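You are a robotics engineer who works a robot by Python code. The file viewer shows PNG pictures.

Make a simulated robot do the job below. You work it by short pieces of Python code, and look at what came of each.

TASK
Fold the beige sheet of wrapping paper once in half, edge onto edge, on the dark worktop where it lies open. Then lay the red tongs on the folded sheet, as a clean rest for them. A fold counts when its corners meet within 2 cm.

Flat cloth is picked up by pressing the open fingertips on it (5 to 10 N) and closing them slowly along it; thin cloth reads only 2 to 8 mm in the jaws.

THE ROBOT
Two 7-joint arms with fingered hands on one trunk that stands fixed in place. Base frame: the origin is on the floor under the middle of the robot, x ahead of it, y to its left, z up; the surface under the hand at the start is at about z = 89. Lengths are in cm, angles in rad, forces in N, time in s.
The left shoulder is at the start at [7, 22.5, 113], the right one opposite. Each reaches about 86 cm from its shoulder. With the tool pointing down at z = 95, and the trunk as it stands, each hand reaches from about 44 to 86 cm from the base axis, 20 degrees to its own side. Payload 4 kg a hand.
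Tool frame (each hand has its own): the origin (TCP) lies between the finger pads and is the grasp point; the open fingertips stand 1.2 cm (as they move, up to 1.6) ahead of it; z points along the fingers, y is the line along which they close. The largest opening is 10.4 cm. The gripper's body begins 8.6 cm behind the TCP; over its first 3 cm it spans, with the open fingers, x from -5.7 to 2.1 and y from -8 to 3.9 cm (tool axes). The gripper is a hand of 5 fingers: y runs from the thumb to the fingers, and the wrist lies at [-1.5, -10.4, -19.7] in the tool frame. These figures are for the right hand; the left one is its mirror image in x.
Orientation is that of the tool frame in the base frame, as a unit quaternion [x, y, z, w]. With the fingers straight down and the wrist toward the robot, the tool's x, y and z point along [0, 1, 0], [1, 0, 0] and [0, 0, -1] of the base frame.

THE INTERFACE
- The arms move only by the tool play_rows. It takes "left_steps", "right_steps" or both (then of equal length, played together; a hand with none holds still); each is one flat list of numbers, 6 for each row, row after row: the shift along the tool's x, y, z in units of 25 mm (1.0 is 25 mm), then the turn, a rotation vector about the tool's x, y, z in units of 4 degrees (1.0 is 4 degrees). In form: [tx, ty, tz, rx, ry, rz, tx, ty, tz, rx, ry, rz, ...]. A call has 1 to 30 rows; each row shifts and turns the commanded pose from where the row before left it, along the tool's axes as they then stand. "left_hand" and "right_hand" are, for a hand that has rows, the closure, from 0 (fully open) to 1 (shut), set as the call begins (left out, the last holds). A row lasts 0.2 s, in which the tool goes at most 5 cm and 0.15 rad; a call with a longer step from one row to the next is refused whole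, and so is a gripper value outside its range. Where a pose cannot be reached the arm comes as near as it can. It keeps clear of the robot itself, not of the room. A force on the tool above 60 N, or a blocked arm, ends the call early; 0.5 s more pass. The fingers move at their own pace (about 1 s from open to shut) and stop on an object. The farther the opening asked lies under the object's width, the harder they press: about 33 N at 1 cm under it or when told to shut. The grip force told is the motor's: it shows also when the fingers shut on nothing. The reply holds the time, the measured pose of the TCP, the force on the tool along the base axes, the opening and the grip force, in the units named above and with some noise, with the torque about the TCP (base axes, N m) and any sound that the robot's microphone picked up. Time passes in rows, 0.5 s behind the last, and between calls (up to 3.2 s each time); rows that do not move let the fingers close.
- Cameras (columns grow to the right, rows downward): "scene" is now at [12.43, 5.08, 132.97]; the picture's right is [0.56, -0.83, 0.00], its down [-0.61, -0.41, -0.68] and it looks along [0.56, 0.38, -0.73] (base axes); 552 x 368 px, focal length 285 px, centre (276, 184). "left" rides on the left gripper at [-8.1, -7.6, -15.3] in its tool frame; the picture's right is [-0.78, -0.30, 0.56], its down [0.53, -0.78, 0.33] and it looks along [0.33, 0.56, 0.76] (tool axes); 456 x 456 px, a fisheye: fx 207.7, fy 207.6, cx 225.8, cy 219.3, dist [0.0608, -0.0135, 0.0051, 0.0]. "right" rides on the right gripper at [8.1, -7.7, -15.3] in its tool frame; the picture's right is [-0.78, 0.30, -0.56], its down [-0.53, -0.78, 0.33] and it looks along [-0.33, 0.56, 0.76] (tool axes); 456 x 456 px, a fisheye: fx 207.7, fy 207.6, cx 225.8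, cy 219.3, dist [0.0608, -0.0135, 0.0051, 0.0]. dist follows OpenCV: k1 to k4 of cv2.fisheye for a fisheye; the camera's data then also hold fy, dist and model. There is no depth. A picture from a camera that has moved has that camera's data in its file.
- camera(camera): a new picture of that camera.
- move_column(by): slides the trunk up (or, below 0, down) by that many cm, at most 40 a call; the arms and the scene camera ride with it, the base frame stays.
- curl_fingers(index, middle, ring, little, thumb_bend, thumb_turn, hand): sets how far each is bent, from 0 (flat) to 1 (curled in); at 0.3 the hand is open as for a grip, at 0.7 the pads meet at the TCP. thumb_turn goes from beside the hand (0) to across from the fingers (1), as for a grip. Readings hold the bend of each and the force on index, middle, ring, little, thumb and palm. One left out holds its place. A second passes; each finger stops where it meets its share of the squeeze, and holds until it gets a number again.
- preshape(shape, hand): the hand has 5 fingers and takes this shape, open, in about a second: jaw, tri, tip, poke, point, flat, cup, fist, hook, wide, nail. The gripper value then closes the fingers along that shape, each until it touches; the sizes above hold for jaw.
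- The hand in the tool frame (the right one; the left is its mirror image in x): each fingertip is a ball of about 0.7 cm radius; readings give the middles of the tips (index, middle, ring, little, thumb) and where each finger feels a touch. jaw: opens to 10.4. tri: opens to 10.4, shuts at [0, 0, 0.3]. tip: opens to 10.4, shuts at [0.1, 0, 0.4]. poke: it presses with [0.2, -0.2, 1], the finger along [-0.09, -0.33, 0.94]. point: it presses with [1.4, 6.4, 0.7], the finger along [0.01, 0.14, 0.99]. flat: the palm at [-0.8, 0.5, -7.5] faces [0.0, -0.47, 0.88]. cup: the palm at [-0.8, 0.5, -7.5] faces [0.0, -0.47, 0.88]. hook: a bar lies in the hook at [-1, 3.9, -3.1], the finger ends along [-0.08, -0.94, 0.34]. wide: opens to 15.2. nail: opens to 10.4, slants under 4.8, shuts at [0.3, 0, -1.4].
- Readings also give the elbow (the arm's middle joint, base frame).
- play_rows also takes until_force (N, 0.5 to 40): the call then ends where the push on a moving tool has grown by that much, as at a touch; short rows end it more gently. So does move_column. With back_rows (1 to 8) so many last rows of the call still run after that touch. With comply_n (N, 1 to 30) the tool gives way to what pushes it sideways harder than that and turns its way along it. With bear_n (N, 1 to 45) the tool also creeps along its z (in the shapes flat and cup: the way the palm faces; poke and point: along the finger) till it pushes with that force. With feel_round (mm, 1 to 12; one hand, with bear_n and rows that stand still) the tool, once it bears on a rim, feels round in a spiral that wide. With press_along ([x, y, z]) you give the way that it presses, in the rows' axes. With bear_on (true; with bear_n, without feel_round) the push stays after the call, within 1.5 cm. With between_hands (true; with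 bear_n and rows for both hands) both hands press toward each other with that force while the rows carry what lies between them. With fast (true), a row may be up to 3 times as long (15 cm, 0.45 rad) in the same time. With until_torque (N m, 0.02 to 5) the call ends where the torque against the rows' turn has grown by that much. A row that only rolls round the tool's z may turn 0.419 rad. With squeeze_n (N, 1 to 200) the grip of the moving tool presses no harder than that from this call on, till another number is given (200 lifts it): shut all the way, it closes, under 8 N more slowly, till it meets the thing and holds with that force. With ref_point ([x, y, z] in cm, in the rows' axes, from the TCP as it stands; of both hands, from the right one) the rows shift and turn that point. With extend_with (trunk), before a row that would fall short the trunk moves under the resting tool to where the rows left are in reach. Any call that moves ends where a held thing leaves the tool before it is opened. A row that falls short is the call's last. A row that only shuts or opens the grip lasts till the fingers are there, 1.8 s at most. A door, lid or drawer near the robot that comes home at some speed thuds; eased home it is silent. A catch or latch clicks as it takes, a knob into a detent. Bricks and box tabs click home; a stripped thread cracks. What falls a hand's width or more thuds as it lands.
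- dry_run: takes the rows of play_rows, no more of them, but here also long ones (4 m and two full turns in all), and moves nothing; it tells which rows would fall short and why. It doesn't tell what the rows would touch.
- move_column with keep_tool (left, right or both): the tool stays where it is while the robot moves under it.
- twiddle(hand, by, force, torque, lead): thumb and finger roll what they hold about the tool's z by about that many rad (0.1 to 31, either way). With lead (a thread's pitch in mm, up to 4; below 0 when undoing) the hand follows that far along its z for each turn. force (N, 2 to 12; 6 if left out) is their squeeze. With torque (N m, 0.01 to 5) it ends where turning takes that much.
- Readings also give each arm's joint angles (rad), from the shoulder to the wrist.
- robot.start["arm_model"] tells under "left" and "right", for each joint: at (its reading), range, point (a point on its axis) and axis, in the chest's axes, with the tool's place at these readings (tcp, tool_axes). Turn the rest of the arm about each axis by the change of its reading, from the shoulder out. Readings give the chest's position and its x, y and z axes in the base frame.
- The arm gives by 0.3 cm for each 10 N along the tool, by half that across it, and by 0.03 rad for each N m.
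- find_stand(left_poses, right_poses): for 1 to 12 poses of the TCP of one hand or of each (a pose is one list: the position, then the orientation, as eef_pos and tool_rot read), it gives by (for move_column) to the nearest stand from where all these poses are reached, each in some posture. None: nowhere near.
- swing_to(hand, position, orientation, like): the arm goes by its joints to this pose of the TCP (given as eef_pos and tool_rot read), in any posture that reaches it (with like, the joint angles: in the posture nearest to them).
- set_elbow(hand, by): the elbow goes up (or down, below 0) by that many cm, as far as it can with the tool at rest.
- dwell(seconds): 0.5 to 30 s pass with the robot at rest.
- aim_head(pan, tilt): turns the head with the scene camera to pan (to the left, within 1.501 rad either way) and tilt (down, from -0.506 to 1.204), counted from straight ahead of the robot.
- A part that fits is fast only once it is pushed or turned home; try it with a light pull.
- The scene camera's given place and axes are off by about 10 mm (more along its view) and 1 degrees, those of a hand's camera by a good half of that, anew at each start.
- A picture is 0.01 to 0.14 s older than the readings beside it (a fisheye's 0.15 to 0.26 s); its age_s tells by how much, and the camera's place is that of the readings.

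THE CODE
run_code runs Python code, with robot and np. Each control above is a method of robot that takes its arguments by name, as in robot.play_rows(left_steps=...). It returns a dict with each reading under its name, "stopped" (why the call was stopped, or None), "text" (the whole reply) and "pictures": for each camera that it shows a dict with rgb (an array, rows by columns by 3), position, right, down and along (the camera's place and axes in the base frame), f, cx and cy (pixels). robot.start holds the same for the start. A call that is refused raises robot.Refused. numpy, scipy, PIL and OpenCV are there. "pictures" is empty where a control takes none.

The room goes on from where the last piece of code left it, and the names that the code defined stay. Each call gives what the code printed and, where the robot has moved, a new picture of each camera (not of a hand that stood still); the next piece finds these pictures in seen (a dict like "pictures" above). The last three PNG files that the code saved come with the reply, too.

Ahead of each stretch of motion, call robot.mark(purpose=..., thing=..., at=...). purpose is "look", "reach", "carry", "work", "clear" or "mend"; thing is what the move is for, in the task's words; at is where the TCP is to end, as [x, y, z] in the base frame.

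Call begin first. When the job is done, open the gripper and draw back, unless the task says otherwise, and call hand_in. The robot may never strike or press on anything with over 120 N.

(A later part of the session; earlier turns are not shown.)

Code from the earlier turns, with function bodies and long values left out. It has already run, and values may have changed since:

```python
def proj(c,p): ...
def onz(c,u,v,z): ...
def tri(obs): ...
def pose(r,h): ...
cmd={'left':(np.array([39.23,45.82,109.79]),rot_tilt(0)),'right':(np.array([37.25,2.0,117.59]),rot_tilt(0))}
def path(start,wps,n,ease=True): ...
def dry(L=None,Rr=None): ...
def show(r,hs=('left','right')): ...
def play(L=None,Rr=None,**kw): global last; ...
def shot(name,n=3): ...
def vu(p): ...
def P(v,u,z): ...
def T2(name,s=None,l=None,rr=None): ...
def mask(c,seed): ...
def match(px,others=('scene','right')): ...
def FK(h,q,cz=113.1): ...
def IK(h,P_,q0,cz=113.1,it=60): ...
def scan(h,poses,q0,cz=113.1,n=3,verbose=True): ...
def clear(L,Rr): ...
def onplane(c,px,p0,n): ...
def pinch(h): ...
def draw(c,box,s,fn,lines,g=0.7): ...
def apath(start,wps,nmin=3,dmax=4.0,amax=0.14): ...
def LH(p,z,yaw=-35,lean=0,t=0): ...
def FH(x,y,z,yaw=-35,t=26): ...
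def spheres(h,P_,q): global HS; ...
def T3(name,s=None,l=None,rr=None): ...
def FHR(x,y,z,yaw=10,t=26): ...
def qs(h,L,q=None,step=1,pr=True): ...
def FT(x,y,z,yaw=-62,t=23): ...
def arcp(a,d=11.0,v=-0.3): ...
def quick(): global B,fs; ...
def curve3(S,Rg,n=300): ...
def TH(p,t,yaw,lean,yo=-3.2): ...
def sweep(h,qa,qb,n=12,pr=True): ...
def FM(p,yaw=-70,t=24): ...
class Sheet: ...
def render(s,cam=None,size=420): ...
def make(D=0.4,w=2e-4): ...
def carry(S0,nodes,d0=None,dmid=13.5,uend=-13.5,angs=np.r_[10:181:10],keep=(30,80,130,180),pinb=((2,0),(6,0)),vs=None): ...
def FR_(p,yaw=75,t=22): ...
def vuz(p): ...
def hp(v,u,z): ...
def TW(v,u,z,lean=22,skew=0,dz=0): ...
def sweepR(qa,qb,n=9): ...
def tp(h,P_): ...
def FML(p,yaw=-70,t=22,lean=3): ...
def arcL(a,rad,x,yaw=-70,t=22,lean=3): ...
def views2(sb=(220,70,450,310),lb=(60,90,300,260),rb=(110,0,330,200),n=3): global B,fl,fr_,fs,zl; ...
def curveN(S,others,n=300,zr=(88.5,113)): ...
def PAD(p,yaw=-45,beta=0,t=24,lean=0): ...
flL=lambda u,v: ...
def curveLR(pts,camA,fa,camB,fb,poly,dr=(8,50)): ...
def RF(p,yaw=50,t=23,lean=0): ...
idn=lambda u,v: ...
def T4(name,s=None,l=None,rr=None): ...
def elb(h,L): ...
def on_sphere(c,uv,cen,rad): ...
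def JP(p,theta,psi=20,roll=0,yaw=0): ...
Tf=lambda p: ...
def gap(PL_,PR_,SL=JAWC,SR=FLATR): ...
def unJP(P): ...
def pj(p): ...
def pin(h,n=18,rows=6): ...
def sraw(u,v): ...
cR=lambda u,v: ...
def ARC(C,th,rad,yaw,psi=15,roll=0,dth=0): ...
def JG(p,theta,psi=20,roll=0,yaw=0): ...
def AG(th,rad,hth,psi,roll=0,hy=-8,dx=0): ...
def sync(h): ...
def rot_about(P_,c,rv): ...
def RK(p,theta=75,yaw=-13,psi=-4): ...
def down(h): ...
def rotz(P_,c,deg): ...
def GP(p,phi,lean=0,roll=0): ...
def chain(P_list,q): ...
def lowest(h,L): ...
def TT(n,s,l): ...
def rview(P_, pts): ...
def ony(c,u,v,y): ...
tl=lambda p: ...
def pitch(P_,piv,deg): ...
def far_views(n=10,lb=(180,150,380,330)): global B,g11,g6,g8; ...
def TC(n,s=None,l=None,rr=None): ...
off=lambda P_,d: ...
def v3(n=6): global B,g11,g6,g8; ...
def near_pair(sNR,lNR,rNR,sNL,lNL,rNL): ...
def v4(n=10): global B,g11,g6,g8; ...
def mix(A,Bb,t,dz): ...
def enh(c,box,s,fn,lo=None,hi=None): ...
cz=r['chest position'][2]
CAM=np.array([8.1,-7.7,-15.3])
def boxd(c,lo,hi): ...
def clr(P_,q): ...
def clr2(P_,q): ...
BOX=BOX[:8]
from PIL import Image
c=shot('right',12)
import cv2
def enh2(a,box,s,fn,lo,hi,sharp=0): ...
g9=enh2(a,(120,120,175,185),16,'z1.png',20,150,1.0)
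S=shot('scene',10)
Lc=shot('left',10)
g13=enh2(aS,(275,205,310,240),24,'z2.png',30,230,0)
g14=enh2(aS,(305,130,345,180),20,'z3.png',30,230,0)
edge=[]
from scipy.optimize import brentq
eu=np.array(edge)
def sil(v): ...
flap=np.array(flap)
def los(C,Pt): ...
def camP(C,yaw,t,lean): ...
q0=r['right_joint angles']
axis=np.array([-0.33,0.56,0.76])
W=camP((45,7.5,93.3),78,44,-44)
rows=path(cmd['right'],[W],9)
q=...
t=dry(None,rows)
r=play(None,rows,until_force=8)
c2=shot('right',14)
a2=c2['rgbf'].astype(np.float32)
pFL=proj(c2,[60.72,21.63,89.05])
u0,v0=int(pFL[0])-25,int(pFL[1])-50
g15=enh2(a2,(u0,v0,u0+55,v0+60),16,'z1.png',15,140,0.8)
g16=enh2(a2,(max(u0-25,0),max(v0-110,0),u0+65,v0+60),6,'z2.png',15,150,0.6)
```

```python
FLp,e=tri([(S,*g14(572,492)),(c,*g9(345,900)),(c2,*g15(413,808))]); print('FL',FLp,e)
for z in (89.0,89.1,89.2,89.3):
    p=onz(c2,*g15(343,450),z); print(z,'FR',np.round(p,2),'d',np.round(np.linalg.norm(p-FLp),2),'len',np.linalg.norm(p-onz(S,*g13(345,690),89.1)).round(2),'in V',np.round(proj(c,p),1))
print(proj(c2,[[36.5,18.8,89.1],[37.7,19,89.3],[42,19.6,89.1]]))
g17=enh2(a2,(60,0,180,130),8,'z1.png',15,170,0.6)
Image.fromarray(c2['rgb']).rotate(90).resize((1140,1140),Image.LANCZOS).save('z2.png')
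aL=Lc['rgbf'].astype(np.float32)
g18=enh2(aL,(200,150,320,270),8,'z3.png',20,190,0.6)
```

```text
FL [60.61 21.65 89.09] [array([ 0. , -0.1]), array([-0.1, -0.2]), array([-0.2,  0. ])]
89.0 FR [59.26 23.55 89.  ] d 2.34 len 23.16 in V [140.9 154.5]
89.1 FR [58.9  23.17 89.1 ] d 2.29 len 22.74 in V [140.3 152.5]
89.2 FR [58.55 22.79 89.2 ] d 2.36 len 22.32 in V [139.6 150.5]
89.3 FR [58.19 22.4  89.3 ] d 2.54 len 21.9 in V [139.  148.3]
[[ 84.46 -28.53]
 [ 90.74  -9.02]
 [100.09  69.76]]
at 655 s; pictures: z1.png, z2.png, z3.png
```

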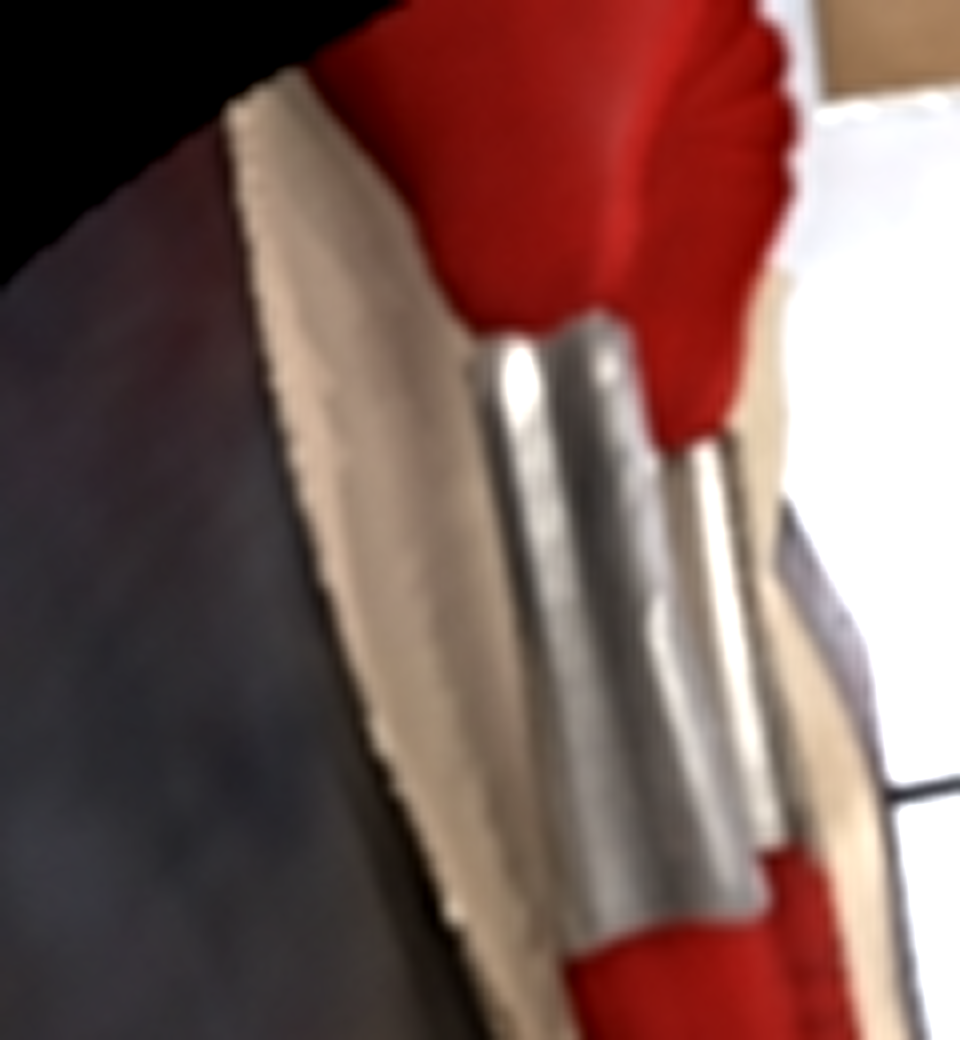

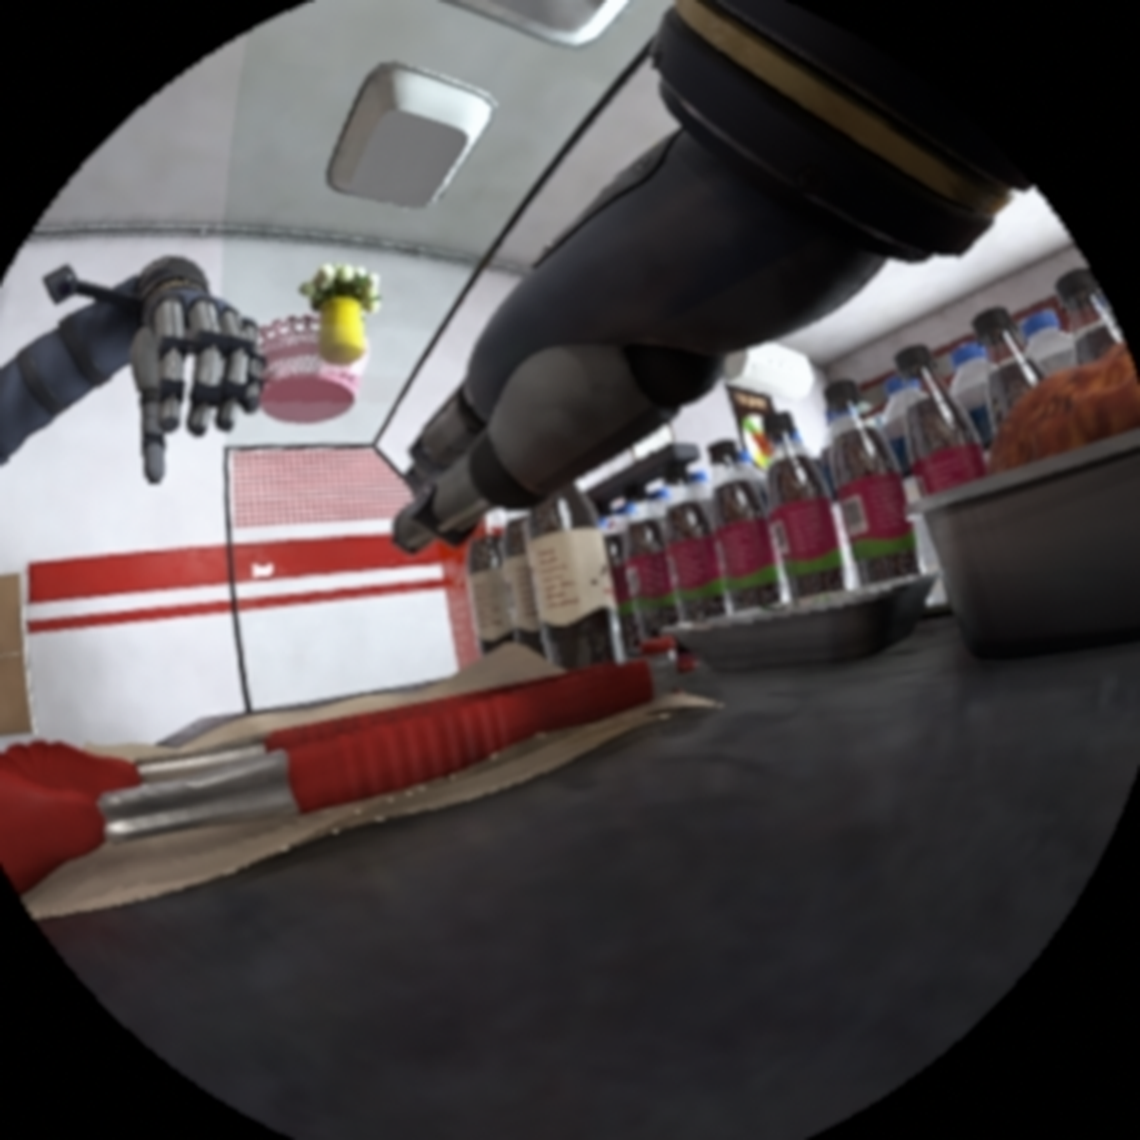

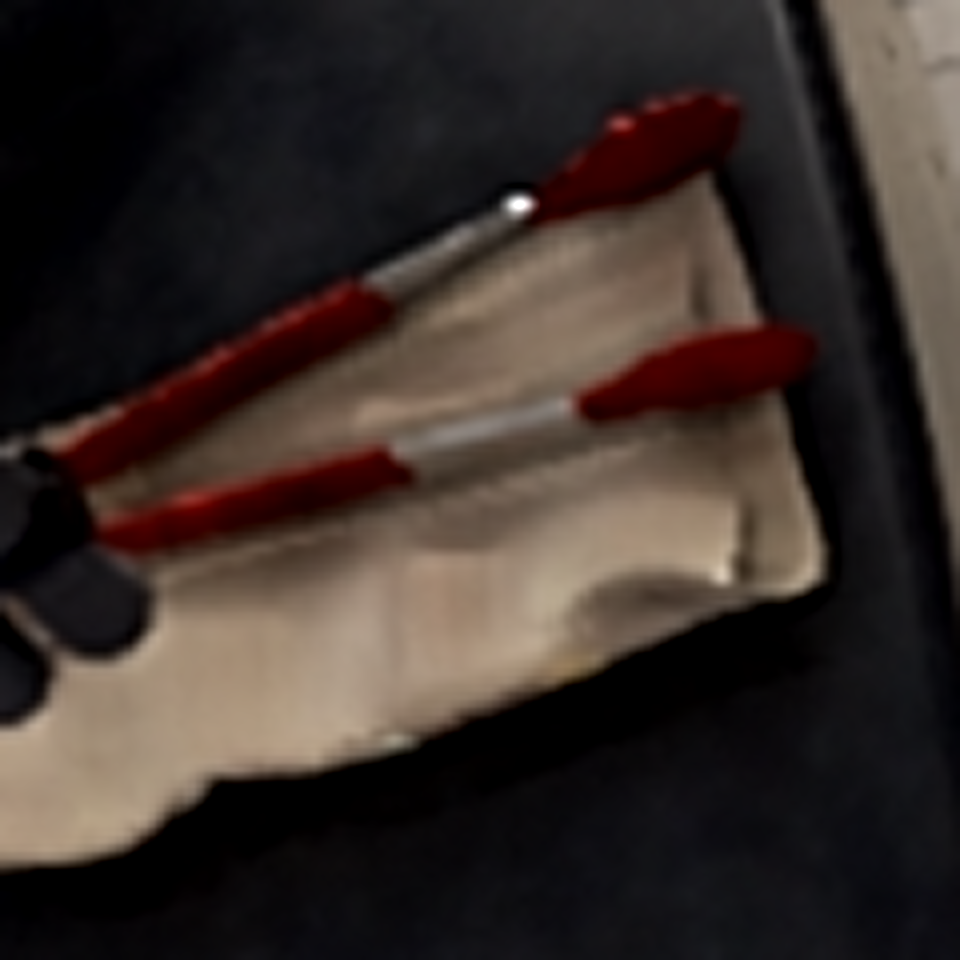

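```python
BOX0=list(BOX)
BOX[4]=((35,21.2,0),(65,36,92.4))
BOX.append(((35,28,0),(62,36,94.5)))
Pm=RF((56.5,19.0,96.5),70,28,-18)
P0=RF((58.1,19.3,90.15),65,15,0)
rows=path(cmd['right'],[Pm,P0],14)
q=r['right_joint angles']
for P_ in rows:
    q,err,mg,_=IK('right',P_,q,cz,it=20)
    T_=P_[0]+P_[1].apply(np.array(r['right_fingertips']))
    print(np.round(T_[1],1),np.round(T_[4],1),clr2(P_,q),round(err,2),round(mg.min(),2))
print(dry(None,rows))
# tongs' right arm, lower outer edge
for px in [(310,790),(270,680),(240,540),(200,430),(130,290)]:
    print(px,[np.round(onz(c2,*g16(*px),z),1) for z in (89.9,90.2)])
for px in [(352,340),(300,460),(270,560),(200,730),(130,900)]:
    print(px,np.round(onz(S,*g14(*px),91.6),1))
```

```text
[ 54.1  27.6 101.9] [50.2 22.9 97.3] (np.float64(1.3), (0, 21)) 0.01 0.07
[ 54.2  26.3 101.7] [50.1 21.8 97.2] (np.float64(1.5), (0, 21)) 0.01 0.08
[ 54.3  24.9 101.5] [50.  20.4 97.1] (np.float64(1.8), (0, 21)) 0.01 0.09
[ 54.6  23.4 101. ] [49.9 19.  97. ] (np.float64(2.2), (0, 21)) 0.01 0.11
[ 54.9  21.9 100.4] [49.8 17.7 96.7] (np.float64(2.6), (0, 21)) 0.01 0.14
[55.3 20.6 99.6] [49.8 16.5 96.4] (np.float64(3.2), (0, 21)) 0.0 0.18
[55.7 19.7 98.7] [49.8 15.7 96. ] (np.float64(3.9), (0, 21)) 0.0 0.23
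[56.1 19.1 97.6] [49.9 15.3 95.5] (np.float64(3.8), (4, 0)) 0.0 0.29
[56.5 19.  96.5] [50.  15.4 94.9] (np.float64(3.0), (1, 18)) 0.0 0.35
[57.  19.  95.2] [50.2 15.6 94.2] (np.float64(2.2), (4, 0)) 0.0 0.38
[57.4 19.1 93.7] [50.5 15.9 93.4] (np.float64(1.4), (4, 16)) 0.0 0.39
[57.7 19.1 92.3] [50.7 16.1 92.6] (np.float64(1.0), (4, 16)) 0.0 0.39
[58.  19.2 91.1] [51.  16.3 91.9] (np.float64(0.9), (4, 16)) 0.0 0.37
[58.1 19.3 90.2] [51.2 16.5 91.4] (np.float64(0.1), (0, 0)) 0.0 0.36
every row is in reach
right fingertips at the last pose, as now bent (base frame): [[55.5, 19.2, 90.5], [58.0, 19.2, 90.3], [59.5, 17.4, 90.5], [60.6, 14.2, 91.2], [51.1, 16.4, 91.6]]
(310, 790) [array([57.9, 22.8, 89.9]), array([56.6, 21.4, 90.2])]
(270, 680) [array([55.3, 22.5, 89.9]), array([54.4, 21.1, 90.2])]
(240, 540) [array([53.4, 23.3, 89.9]), array([52.6, 21.8, 90.2])]
(200, 430) [array([51.4, 22.7, 89.9]), array([50.7, 21.3, 90.2])]
(130, 290) [array([48.8, 21. , 89.9]), array([48.4, 19.8, 90.2])]
(352, 340) [58.7 23.9 91.6]
(300, 460) [56.6 23.4 91.6]
(270, 560) [55.  22.9 91.6]
(200, 730) [52.2 22.3 91.6]
(130, 900) [49.6 21.7 91.6]
at 655 s; pictures: scene
```

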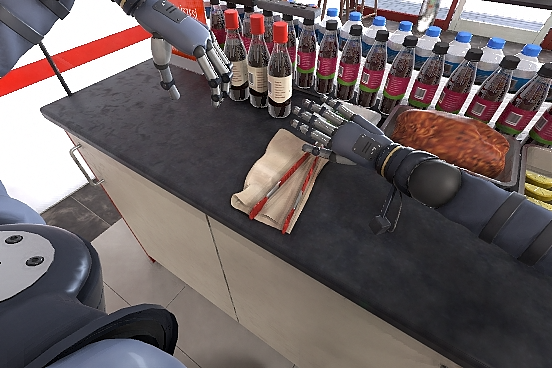

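```python
P0=RF((58.2,19.6,90.0),65,18,0)
rows=path(cmd['right'],[Pm,P0],14)
robot.mark(purpose='reach',thing="folded sheet's upper edge near the far corner",at=[float(x) for x in P0[0]])
r=play(None,rows); show(r,('right',))
Pq=pose(r,'right'); T_=Pq[0]+Pq[1].apply(np.array(r['right_fingertips'])); print(np.round(T_,2))
c3=shot('right',8); S3=shot('scene',8)
p=proj(c3,[57,21.4,89.85]); print(c3['position'],p, proj(c3,T_[:2]),proj(c3,FLp))
u0,v0=int(p[0])-45,int(p[1])-55
g19=enh2(c3['rgbf'].astype(np.float32),(u0,v0,u0+100,v0+100),10,'z1.png',15,190,0.6)
g20=enh2(S3['rgbf'].astype(np.float32),(295,125,365,195),14,'z2.png',15,230,0)
```

```text
t 658.2 stopped None
right pos [53.14 11.42 84.88] cmd [53.19 11.47 84.84] roterr deg [-0.15 -0.33 -0.09] F [0.2, 0.5, 0.1] M [-0.03, -0.02, 0.02] w 9.6 gf 0.0
   ff [0.0, 0.1, 0.0, 0.1, 0.0, 0.0] tips [[1.12, 9.55, -2.51], [-1.14, 10.61, -2.04], [-3.3, 9.74, -2.41], [-5.55, 7.52, -3.69], [4.01, 5.66, -4.62]] elbow [38.08, -32.44, 107.65]
[[55.62 19.43 90.21]
 [58.15 19.52 90.11]
 [59.71 17.75 90.2 ]
 [60.68 14.53 90.75]
 [51.15 16.72 91.  ]]
[40.5   4.32 97.05] [259.61 166.64] [[259.66 171.41]
 [272.85 179.79]] [272.52 179.93]
at 658 s; pictures: scene, right, z1.png, z2.png
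```

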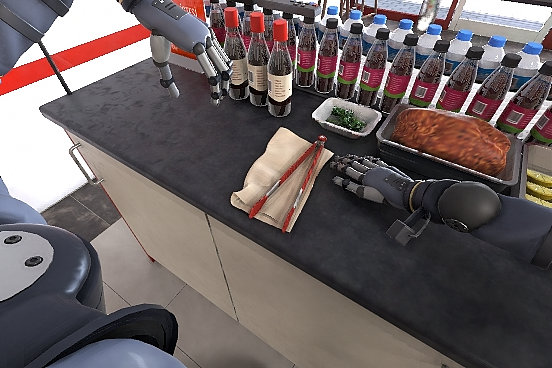

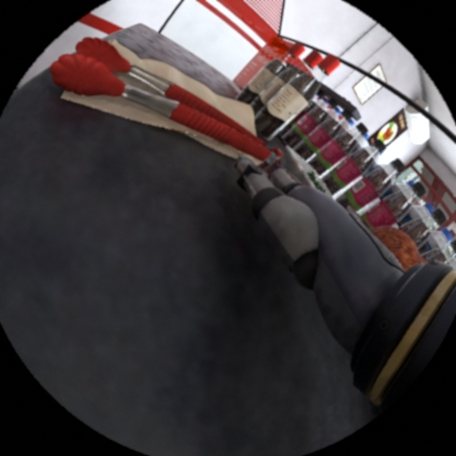

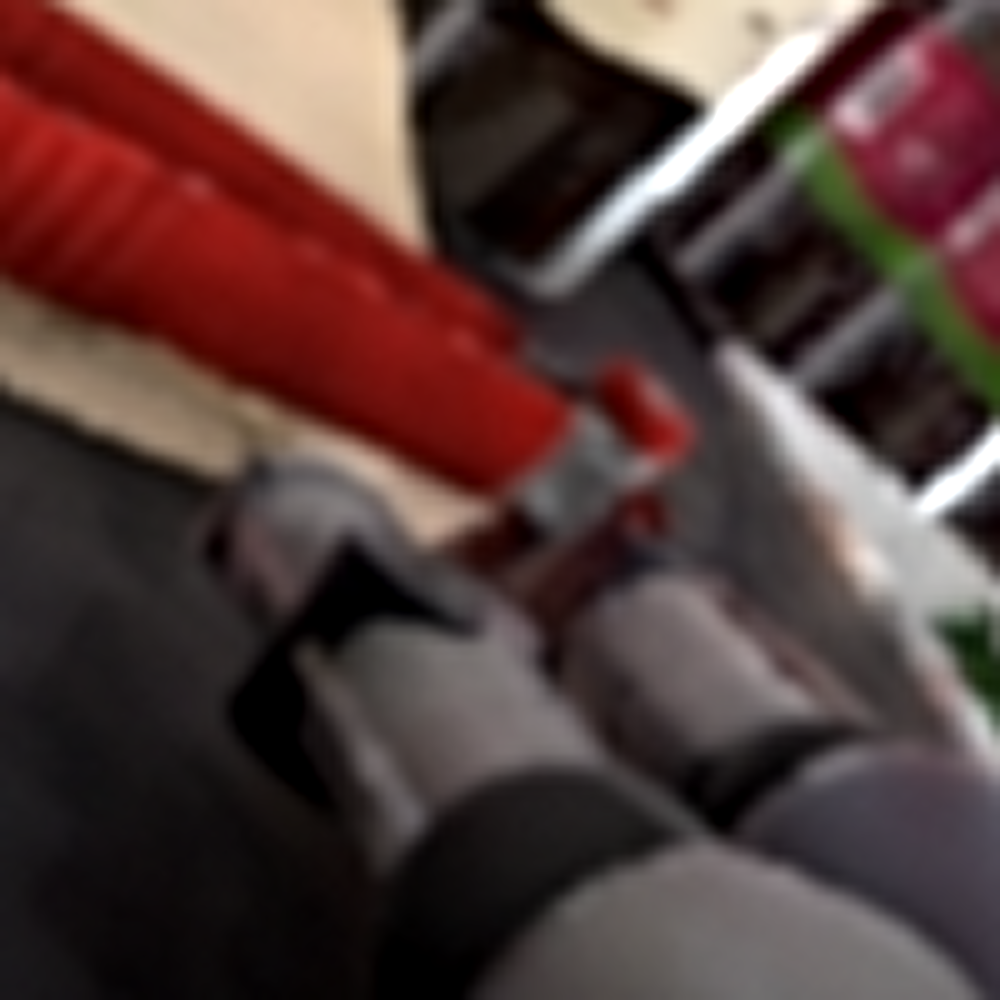

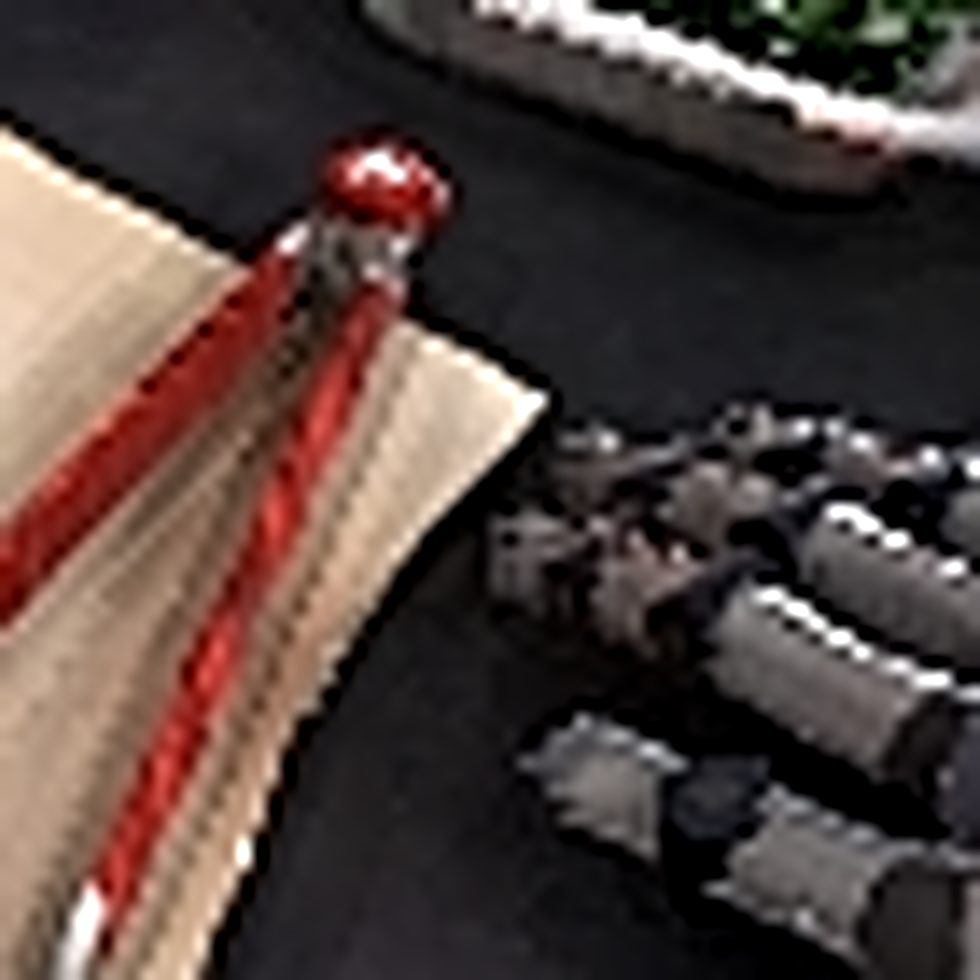

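```python
P1=off(P0,(0,1.2,0)); P2=off(P0,(-0.35,2.55,0))
rows=path(cmd['right'],[P1,P2],9)
robot.mark(purpose='work',thing="fold: bring the sheet's far corners together",at=[float(x) for x in P2[0]])
r=play(None,rows,until_force=4); show(r,('right',))
Pq=pose(r,'right'); T_=Pq[0]+Pq[1].apply(np.array(r['right_fingertips'])); print(np.round(T_,2))
c4=shot('right',8); S4=shot('scene',8)
g21=enh2(c4['rgbf'].astype(np.float32),(40,40,310,200),4,'z1.png',15,190,0.6)
g22=enh2(S4['rgbf'].astype(np.float32),(295,125,365,195),14,'z2.png',15,230,0)
def tabview(cam,z=89.1,x0=33,x1=66,y0=15,y1=29,s=30):
    X,Y=np.meshgrid(np.linspace(x0,x1,(x1-x0)*s),np.linspace(y1,y0,(y1-y0)*s))
    uv=proj(cam,np.stack([X,Y,np.full_like(X,z)],-1)).astype(np.float32)
    im=cv2.remap(cam['rgbf'].astype(np.float32),uv[...,0],uv[...,1],cv2.INTER_CUBIC)
    im=np.clip((im-15)/(np.percentile(im,99)-15),0,1)*255; im=im.astype(np.uint8).copy()
    for x in range(x0,x1+1):
        for y in range(y0,y1+1):
            if x%2==0 and y%2==0: cv2.circle(im,(int((x-x0)*s),int((y1-y)*s)),2 if (x%10 or y%10) else 4,(0,255,255),-1)
    return im
Image.fromarray(np.vstack([tabview(c3),tabview(c4)])).save('z3.png')
```

```text
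t 660.3 stopped None
right pos [52.7  13.98 84.93] cmd [52.84 14.02 84.84] roterr deg [-0.18 -0.44 -0.11] F [-0.4, -0.4, 0.7] M [0.03, -0.03, -0.01] w 9.6 gf 0.2
   ff [0.0, 0.0, 0.0, 0.0, 0.1, 0.0] tips [[1.12, 9.55, -2.51], [-1.14, 10.61, -2.04], [-3.3, 9.74, -2.41], [-5.55, 7.52, -3.69], [4.01, 5.66, -4.62]] elbow [38.7, -30.22, 106.91]
[[55.17 21.99 90.26]
 [57.71 22.08 90.16]
 [59.26 20.31 90.26]
 [60.23 17.09 90.81]
 [50.7  19.28 91.04]]
at 660 s; pictures: scene, right, z1.png, z2.png, z3.png
```

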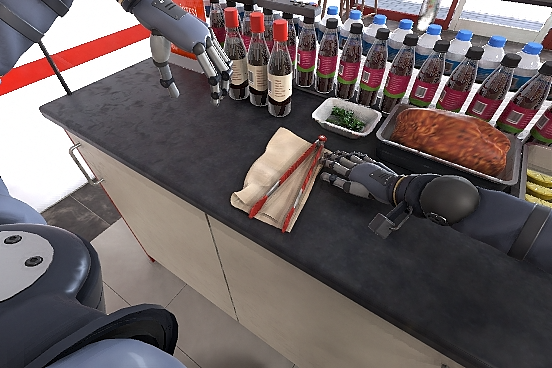

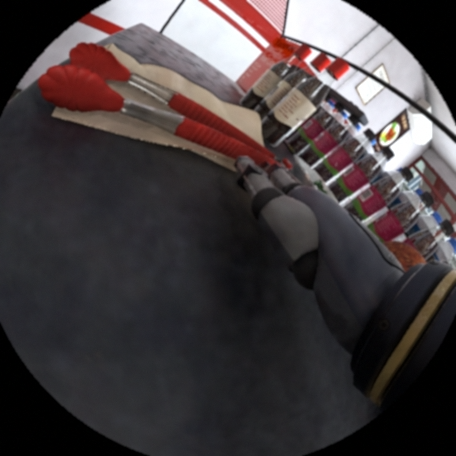

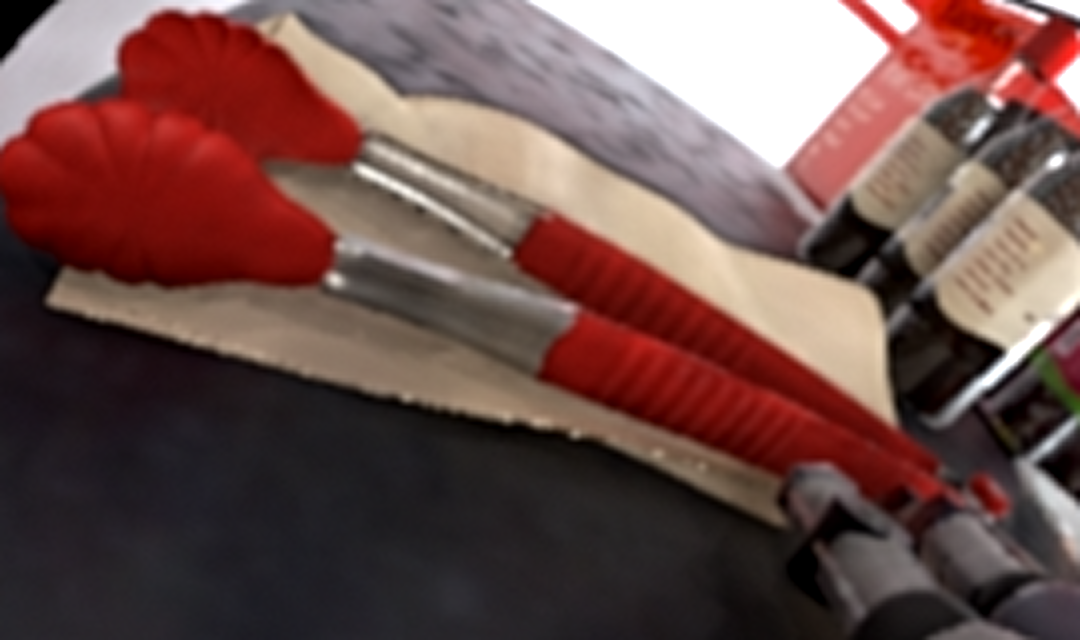

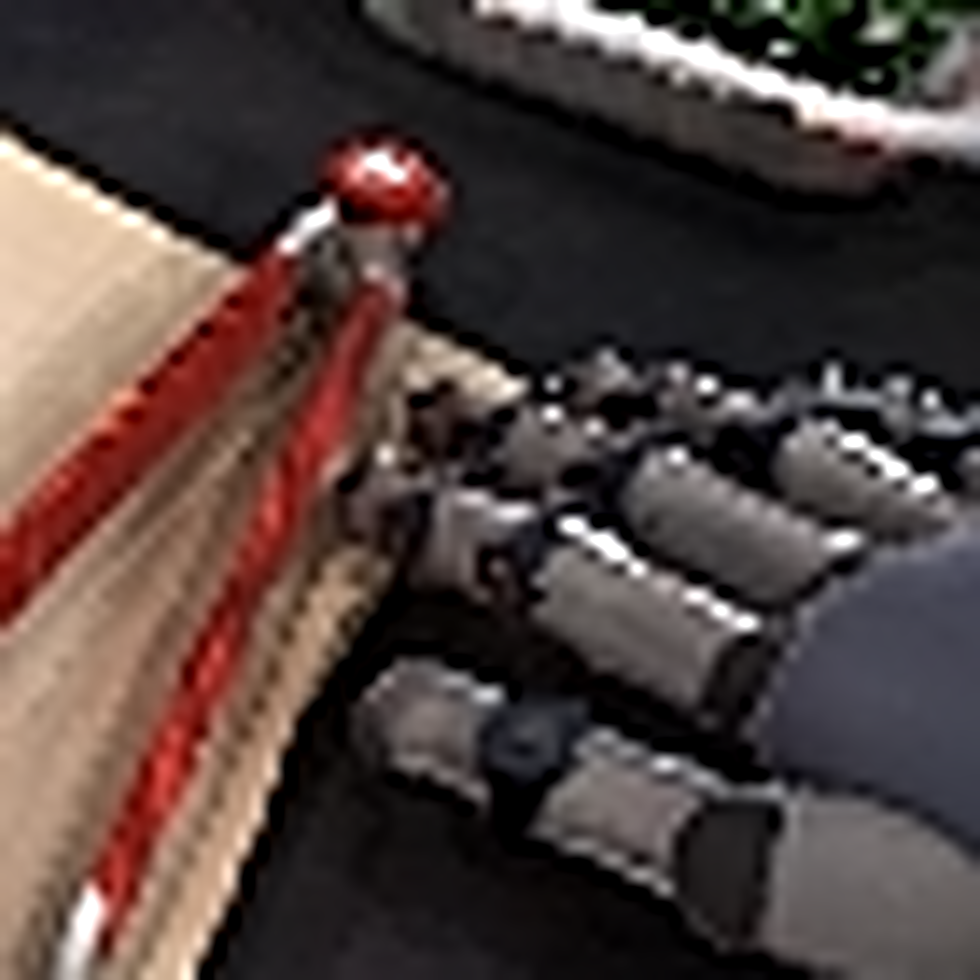

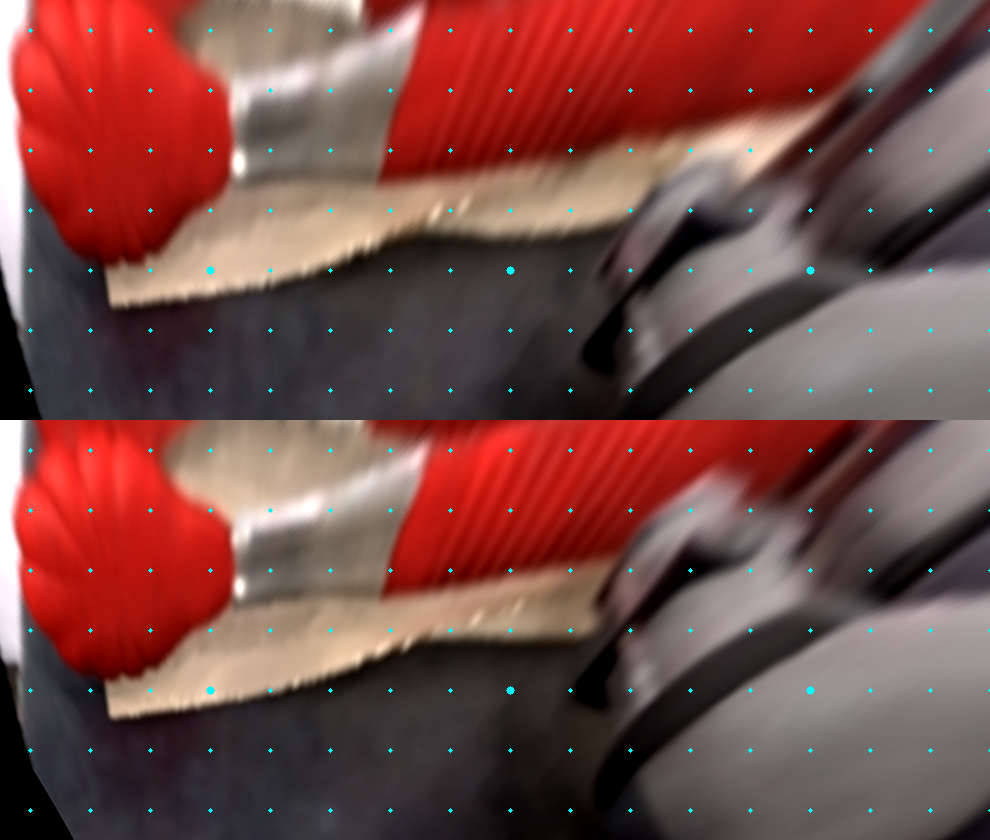

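```python
def tabv(cam,z=89.1,x0=33,x1=66,y0=15,y1=29,s=30,hi=None):
    X,Y=np.meshgrid(np.linspace(x0,x1,(x1-x0)*s),np.linspace(y1,y0,(y1-y0)*s))
    uv=proj(cam,np.stack([X,Y,np.full_like(X,z)],-1)).astype(np.float32)
    return cv2.remap(cam['rgbf'].astype(np.float32),uv[...,0],uv[...,1],cv2.INTER_CUBIC)
def grid(im,x0,x1,y0,y1,s):
    im=np.clip(im,0,255).astype(np.uint8).copy()
    for x in range(x0,x1+1):
        for y in range(y0,y1+1):
            if x%2==0 and y%2==0: cv2.circle(im,(int((x-x0)*s),int((y1-y)*s)),2 if (x%10 or y%10) else 4,(0,255,255),-1)
    return im
kw=dict(x0=33,x1=68,y0=16,y1=40,s=28)
i3=tabv(S3,**kw); i4=tabv(S4,**kw)
g3=i3.mean(2); g4=i4.mean(2)
Image.fromarray(grid(np.stack([g3,g4,g4],-1)*1.1,**kw)).save('z1.png')
Image.fromarray(grid(i4*1.1,**kw)).save('z2.png')
print(S3['position'],S4['position'])
```

```text
[ 11.73   5.01 132.48] [ 11.73   5.02 132.48]
at 660 s; pictures: z1.png, z2.png
```

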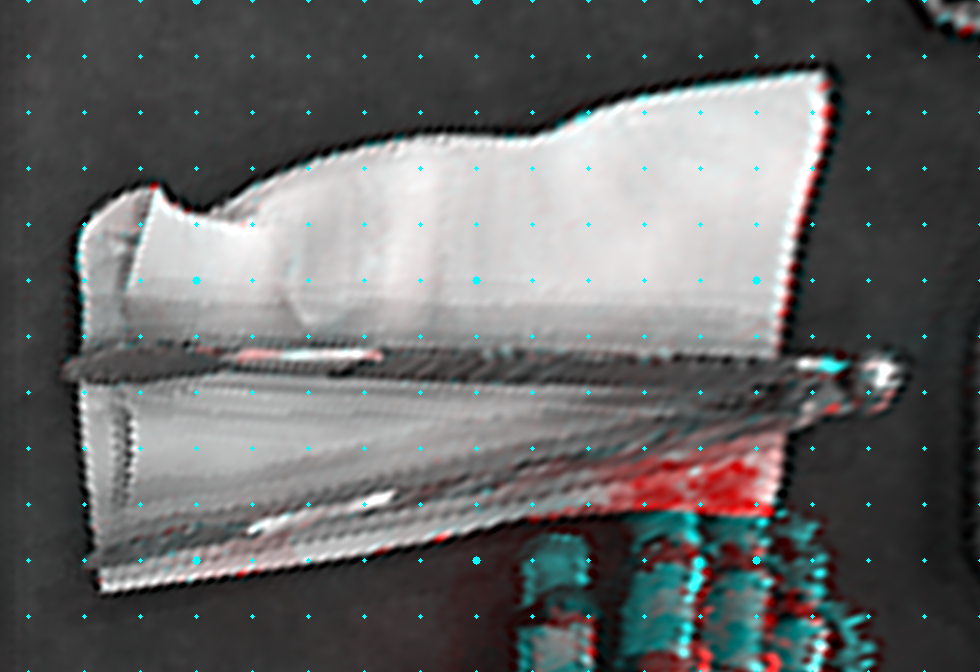

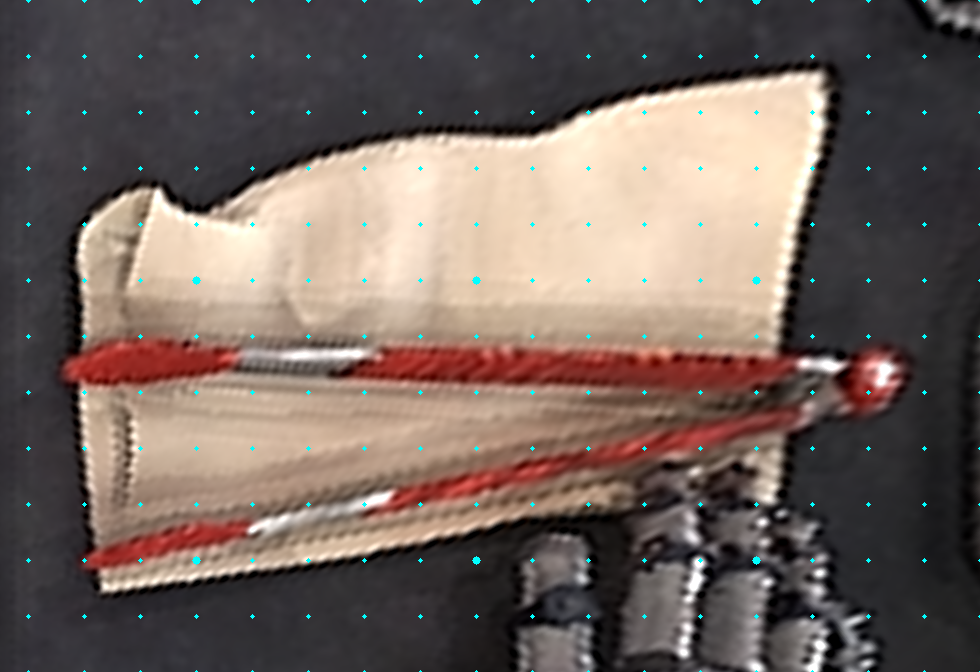

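```python
Pa=off(P2,(0.5,-0.1,0.6)); Pb=off(P2,(1.7,-0.1,0.6)); Pc=off(P2,(2.2,-0.05,-0.05)); Pd=off(P2,(2.2,-0.05,-0.7))
rows=path(cmd['right'],[Pa,Pb,Pc,Pd],9)
robot.mark(purpose='mend',thing="fold: bring the sheet's far corners together",at=[float(x) for x in Pd[0]])
r=play(None,rows,until_force=3); show(r,('right',)); sync('right')
Pq=pose(r,'right'); T_=Pq[0]+Pq[1].apply(np.array(r['right_fingertips'])); print(np.round(T_,2))
c5=shot('right',8); S5=shot('scene',8)
g22=enh2(S5['rgbf'].astype(np.float32),(295,125,365,195),14,'z2.png',15,230,0)
g21=enh2(c5['rgbf'].astype(np.float32),(170,110,290,210),9,'z1.png',15,190,0.6)
```

```text
t 662.6 stopped None
right pos [55.01 14.   84.24] cmd [55.04 13.97 84.14] roterr deg [ 0.18 -0.4  -0.08] F [0.5, 0.0, 2.3] M [0.12, -0.11, -0.01] w 9.6 gf 0.0
   ff [0.0, 0.0, 0.1, 0.1, 0.0, 0.0] tips [[1.16, 9.69, -2.6], [-1.08, 10.83, -2.05], [-3.3, 9.74, -2.41], [-5.55, 7.52, -3.69], [4.01, 5.66, -4.62]] elbow [39.14, -29.44, 108.19]
right internal cmd [54.97 13.87 84.25] resid 0.12 measured [55.01 14.   84.24]
[[57.49 22.09 89.75]
 [60.05 22.28 89.6 ]
 [61.57 20.3  89.61]
 [62.54 17.07 90.14]
 [53.01 19.26 90.39]]
at 663 s; pictures: scene, right, z2.png, z1.png
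```

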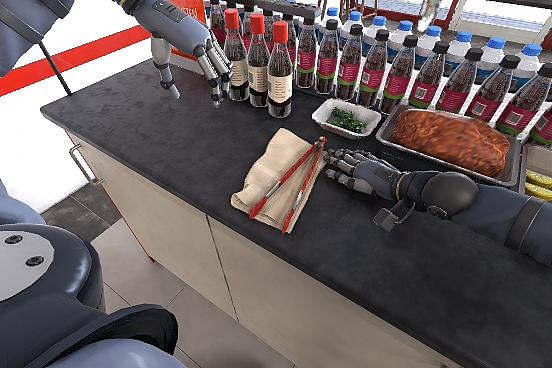

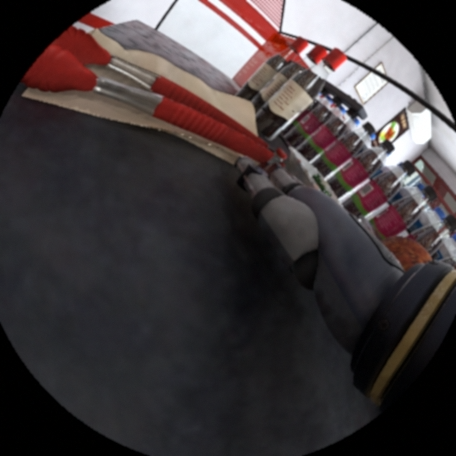

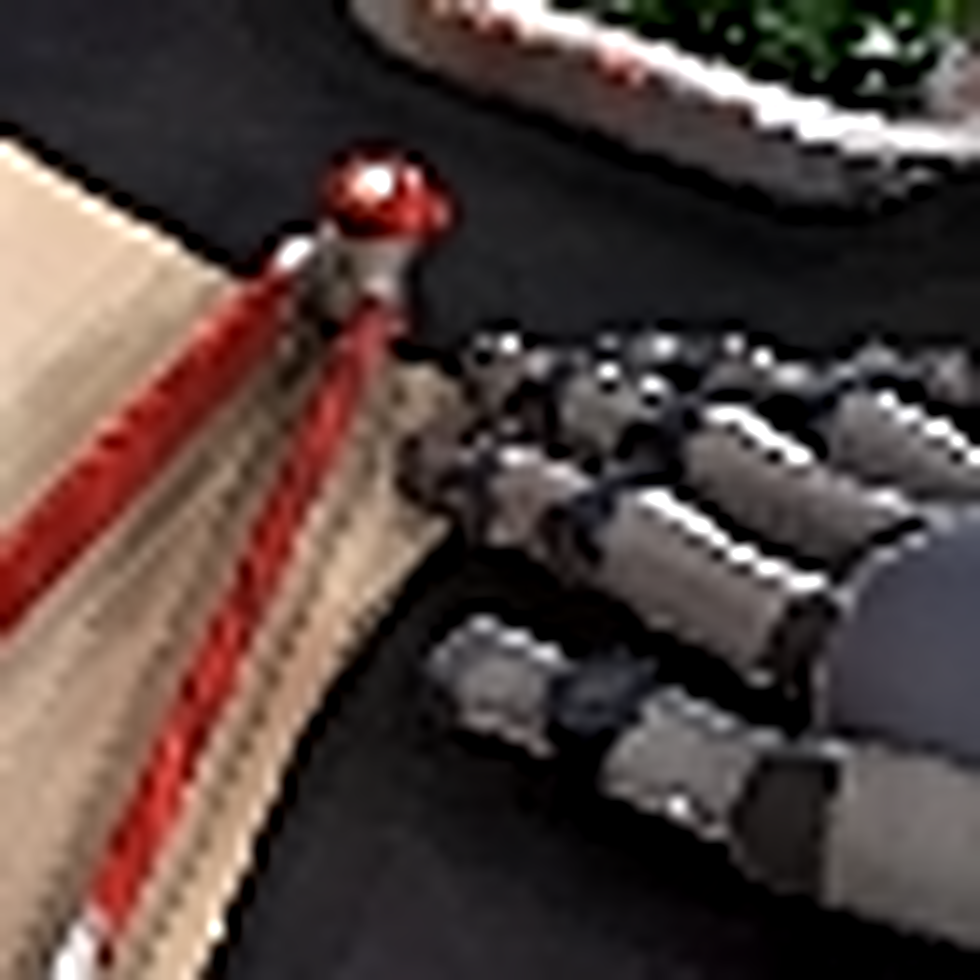

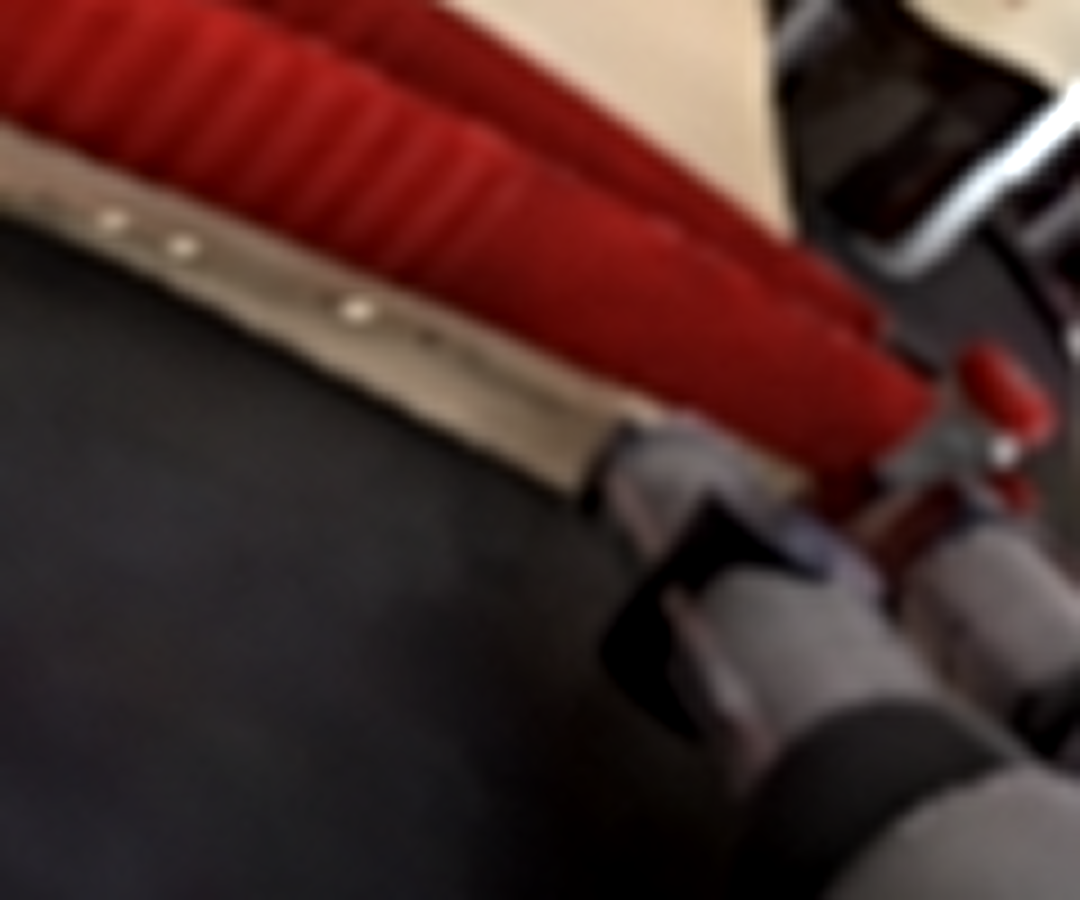

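```python
cmd['right']=Pd
Pe=off(Pd,(-0.05,0.15,-0.15)); Pf=off(Pd,(-0.4,1.3,-0.15))
rows=path(cmd['right'],[Pe,Pf],8)
robot.mark(purpose='work',thing="fold: bring the sheet's far corners together",at=[float(x) for x in Pf[0]])
r=play(None,rows,until_force=8); show(r,('right',))
Pq=pose(r,'right'); T_=Pq[0]+Pq[1].apply(np.array(r['right_fingertips'])); print(np.round(T_,2))
c6=shot('right',8); S6=shot('scene',8)
i5=tabv(S5,**kw); i6=tabv(S6,**kw)
Image.fromarray(grid(np.stack([i5.mean(2),i6.mean(2),i6.mean(2)],-1)*1.1,**kw)).save('z1.png')
Image.fromarray(grid(i6*1.1,**kw)).save('z2.png')
Image.fromarray(np.vstack([tabview(c5),tabview(c6)])).save('z3.png')
```

```text
t 664.8 stopped None
right pos [54.76 15.15 84.38] cmd [54.64 15.27 83.99] roterr deg [ 0.68 -0.94 -0.4 ] F [1.3, -1.6, 4.7] M [0.5, -0.18, -0.13] w 9.6 gf 0.0
   ff [0.0, 0.4, 0.1, 0.0, 0.1, 0.0] tips [[1.08, 9.5, -2.51], [-1.13, 10.72, -1.98], [-3.3, 9.74, -2.41], [-5.55, 7.52, -3.69], [4.01, 5.66, -4.62]] elbow [39.04, -28.42, 107.4]
[[57.24 23.01 89.84]
 [59.8  23.26 89.76]
 [61.31 21.37 89.86]
 [62.26 18.13 90.37]
 [52.73 20.37 90.55]]
at 665 s; pictures: scene, right, z1.png, z2.png, z3.png
```

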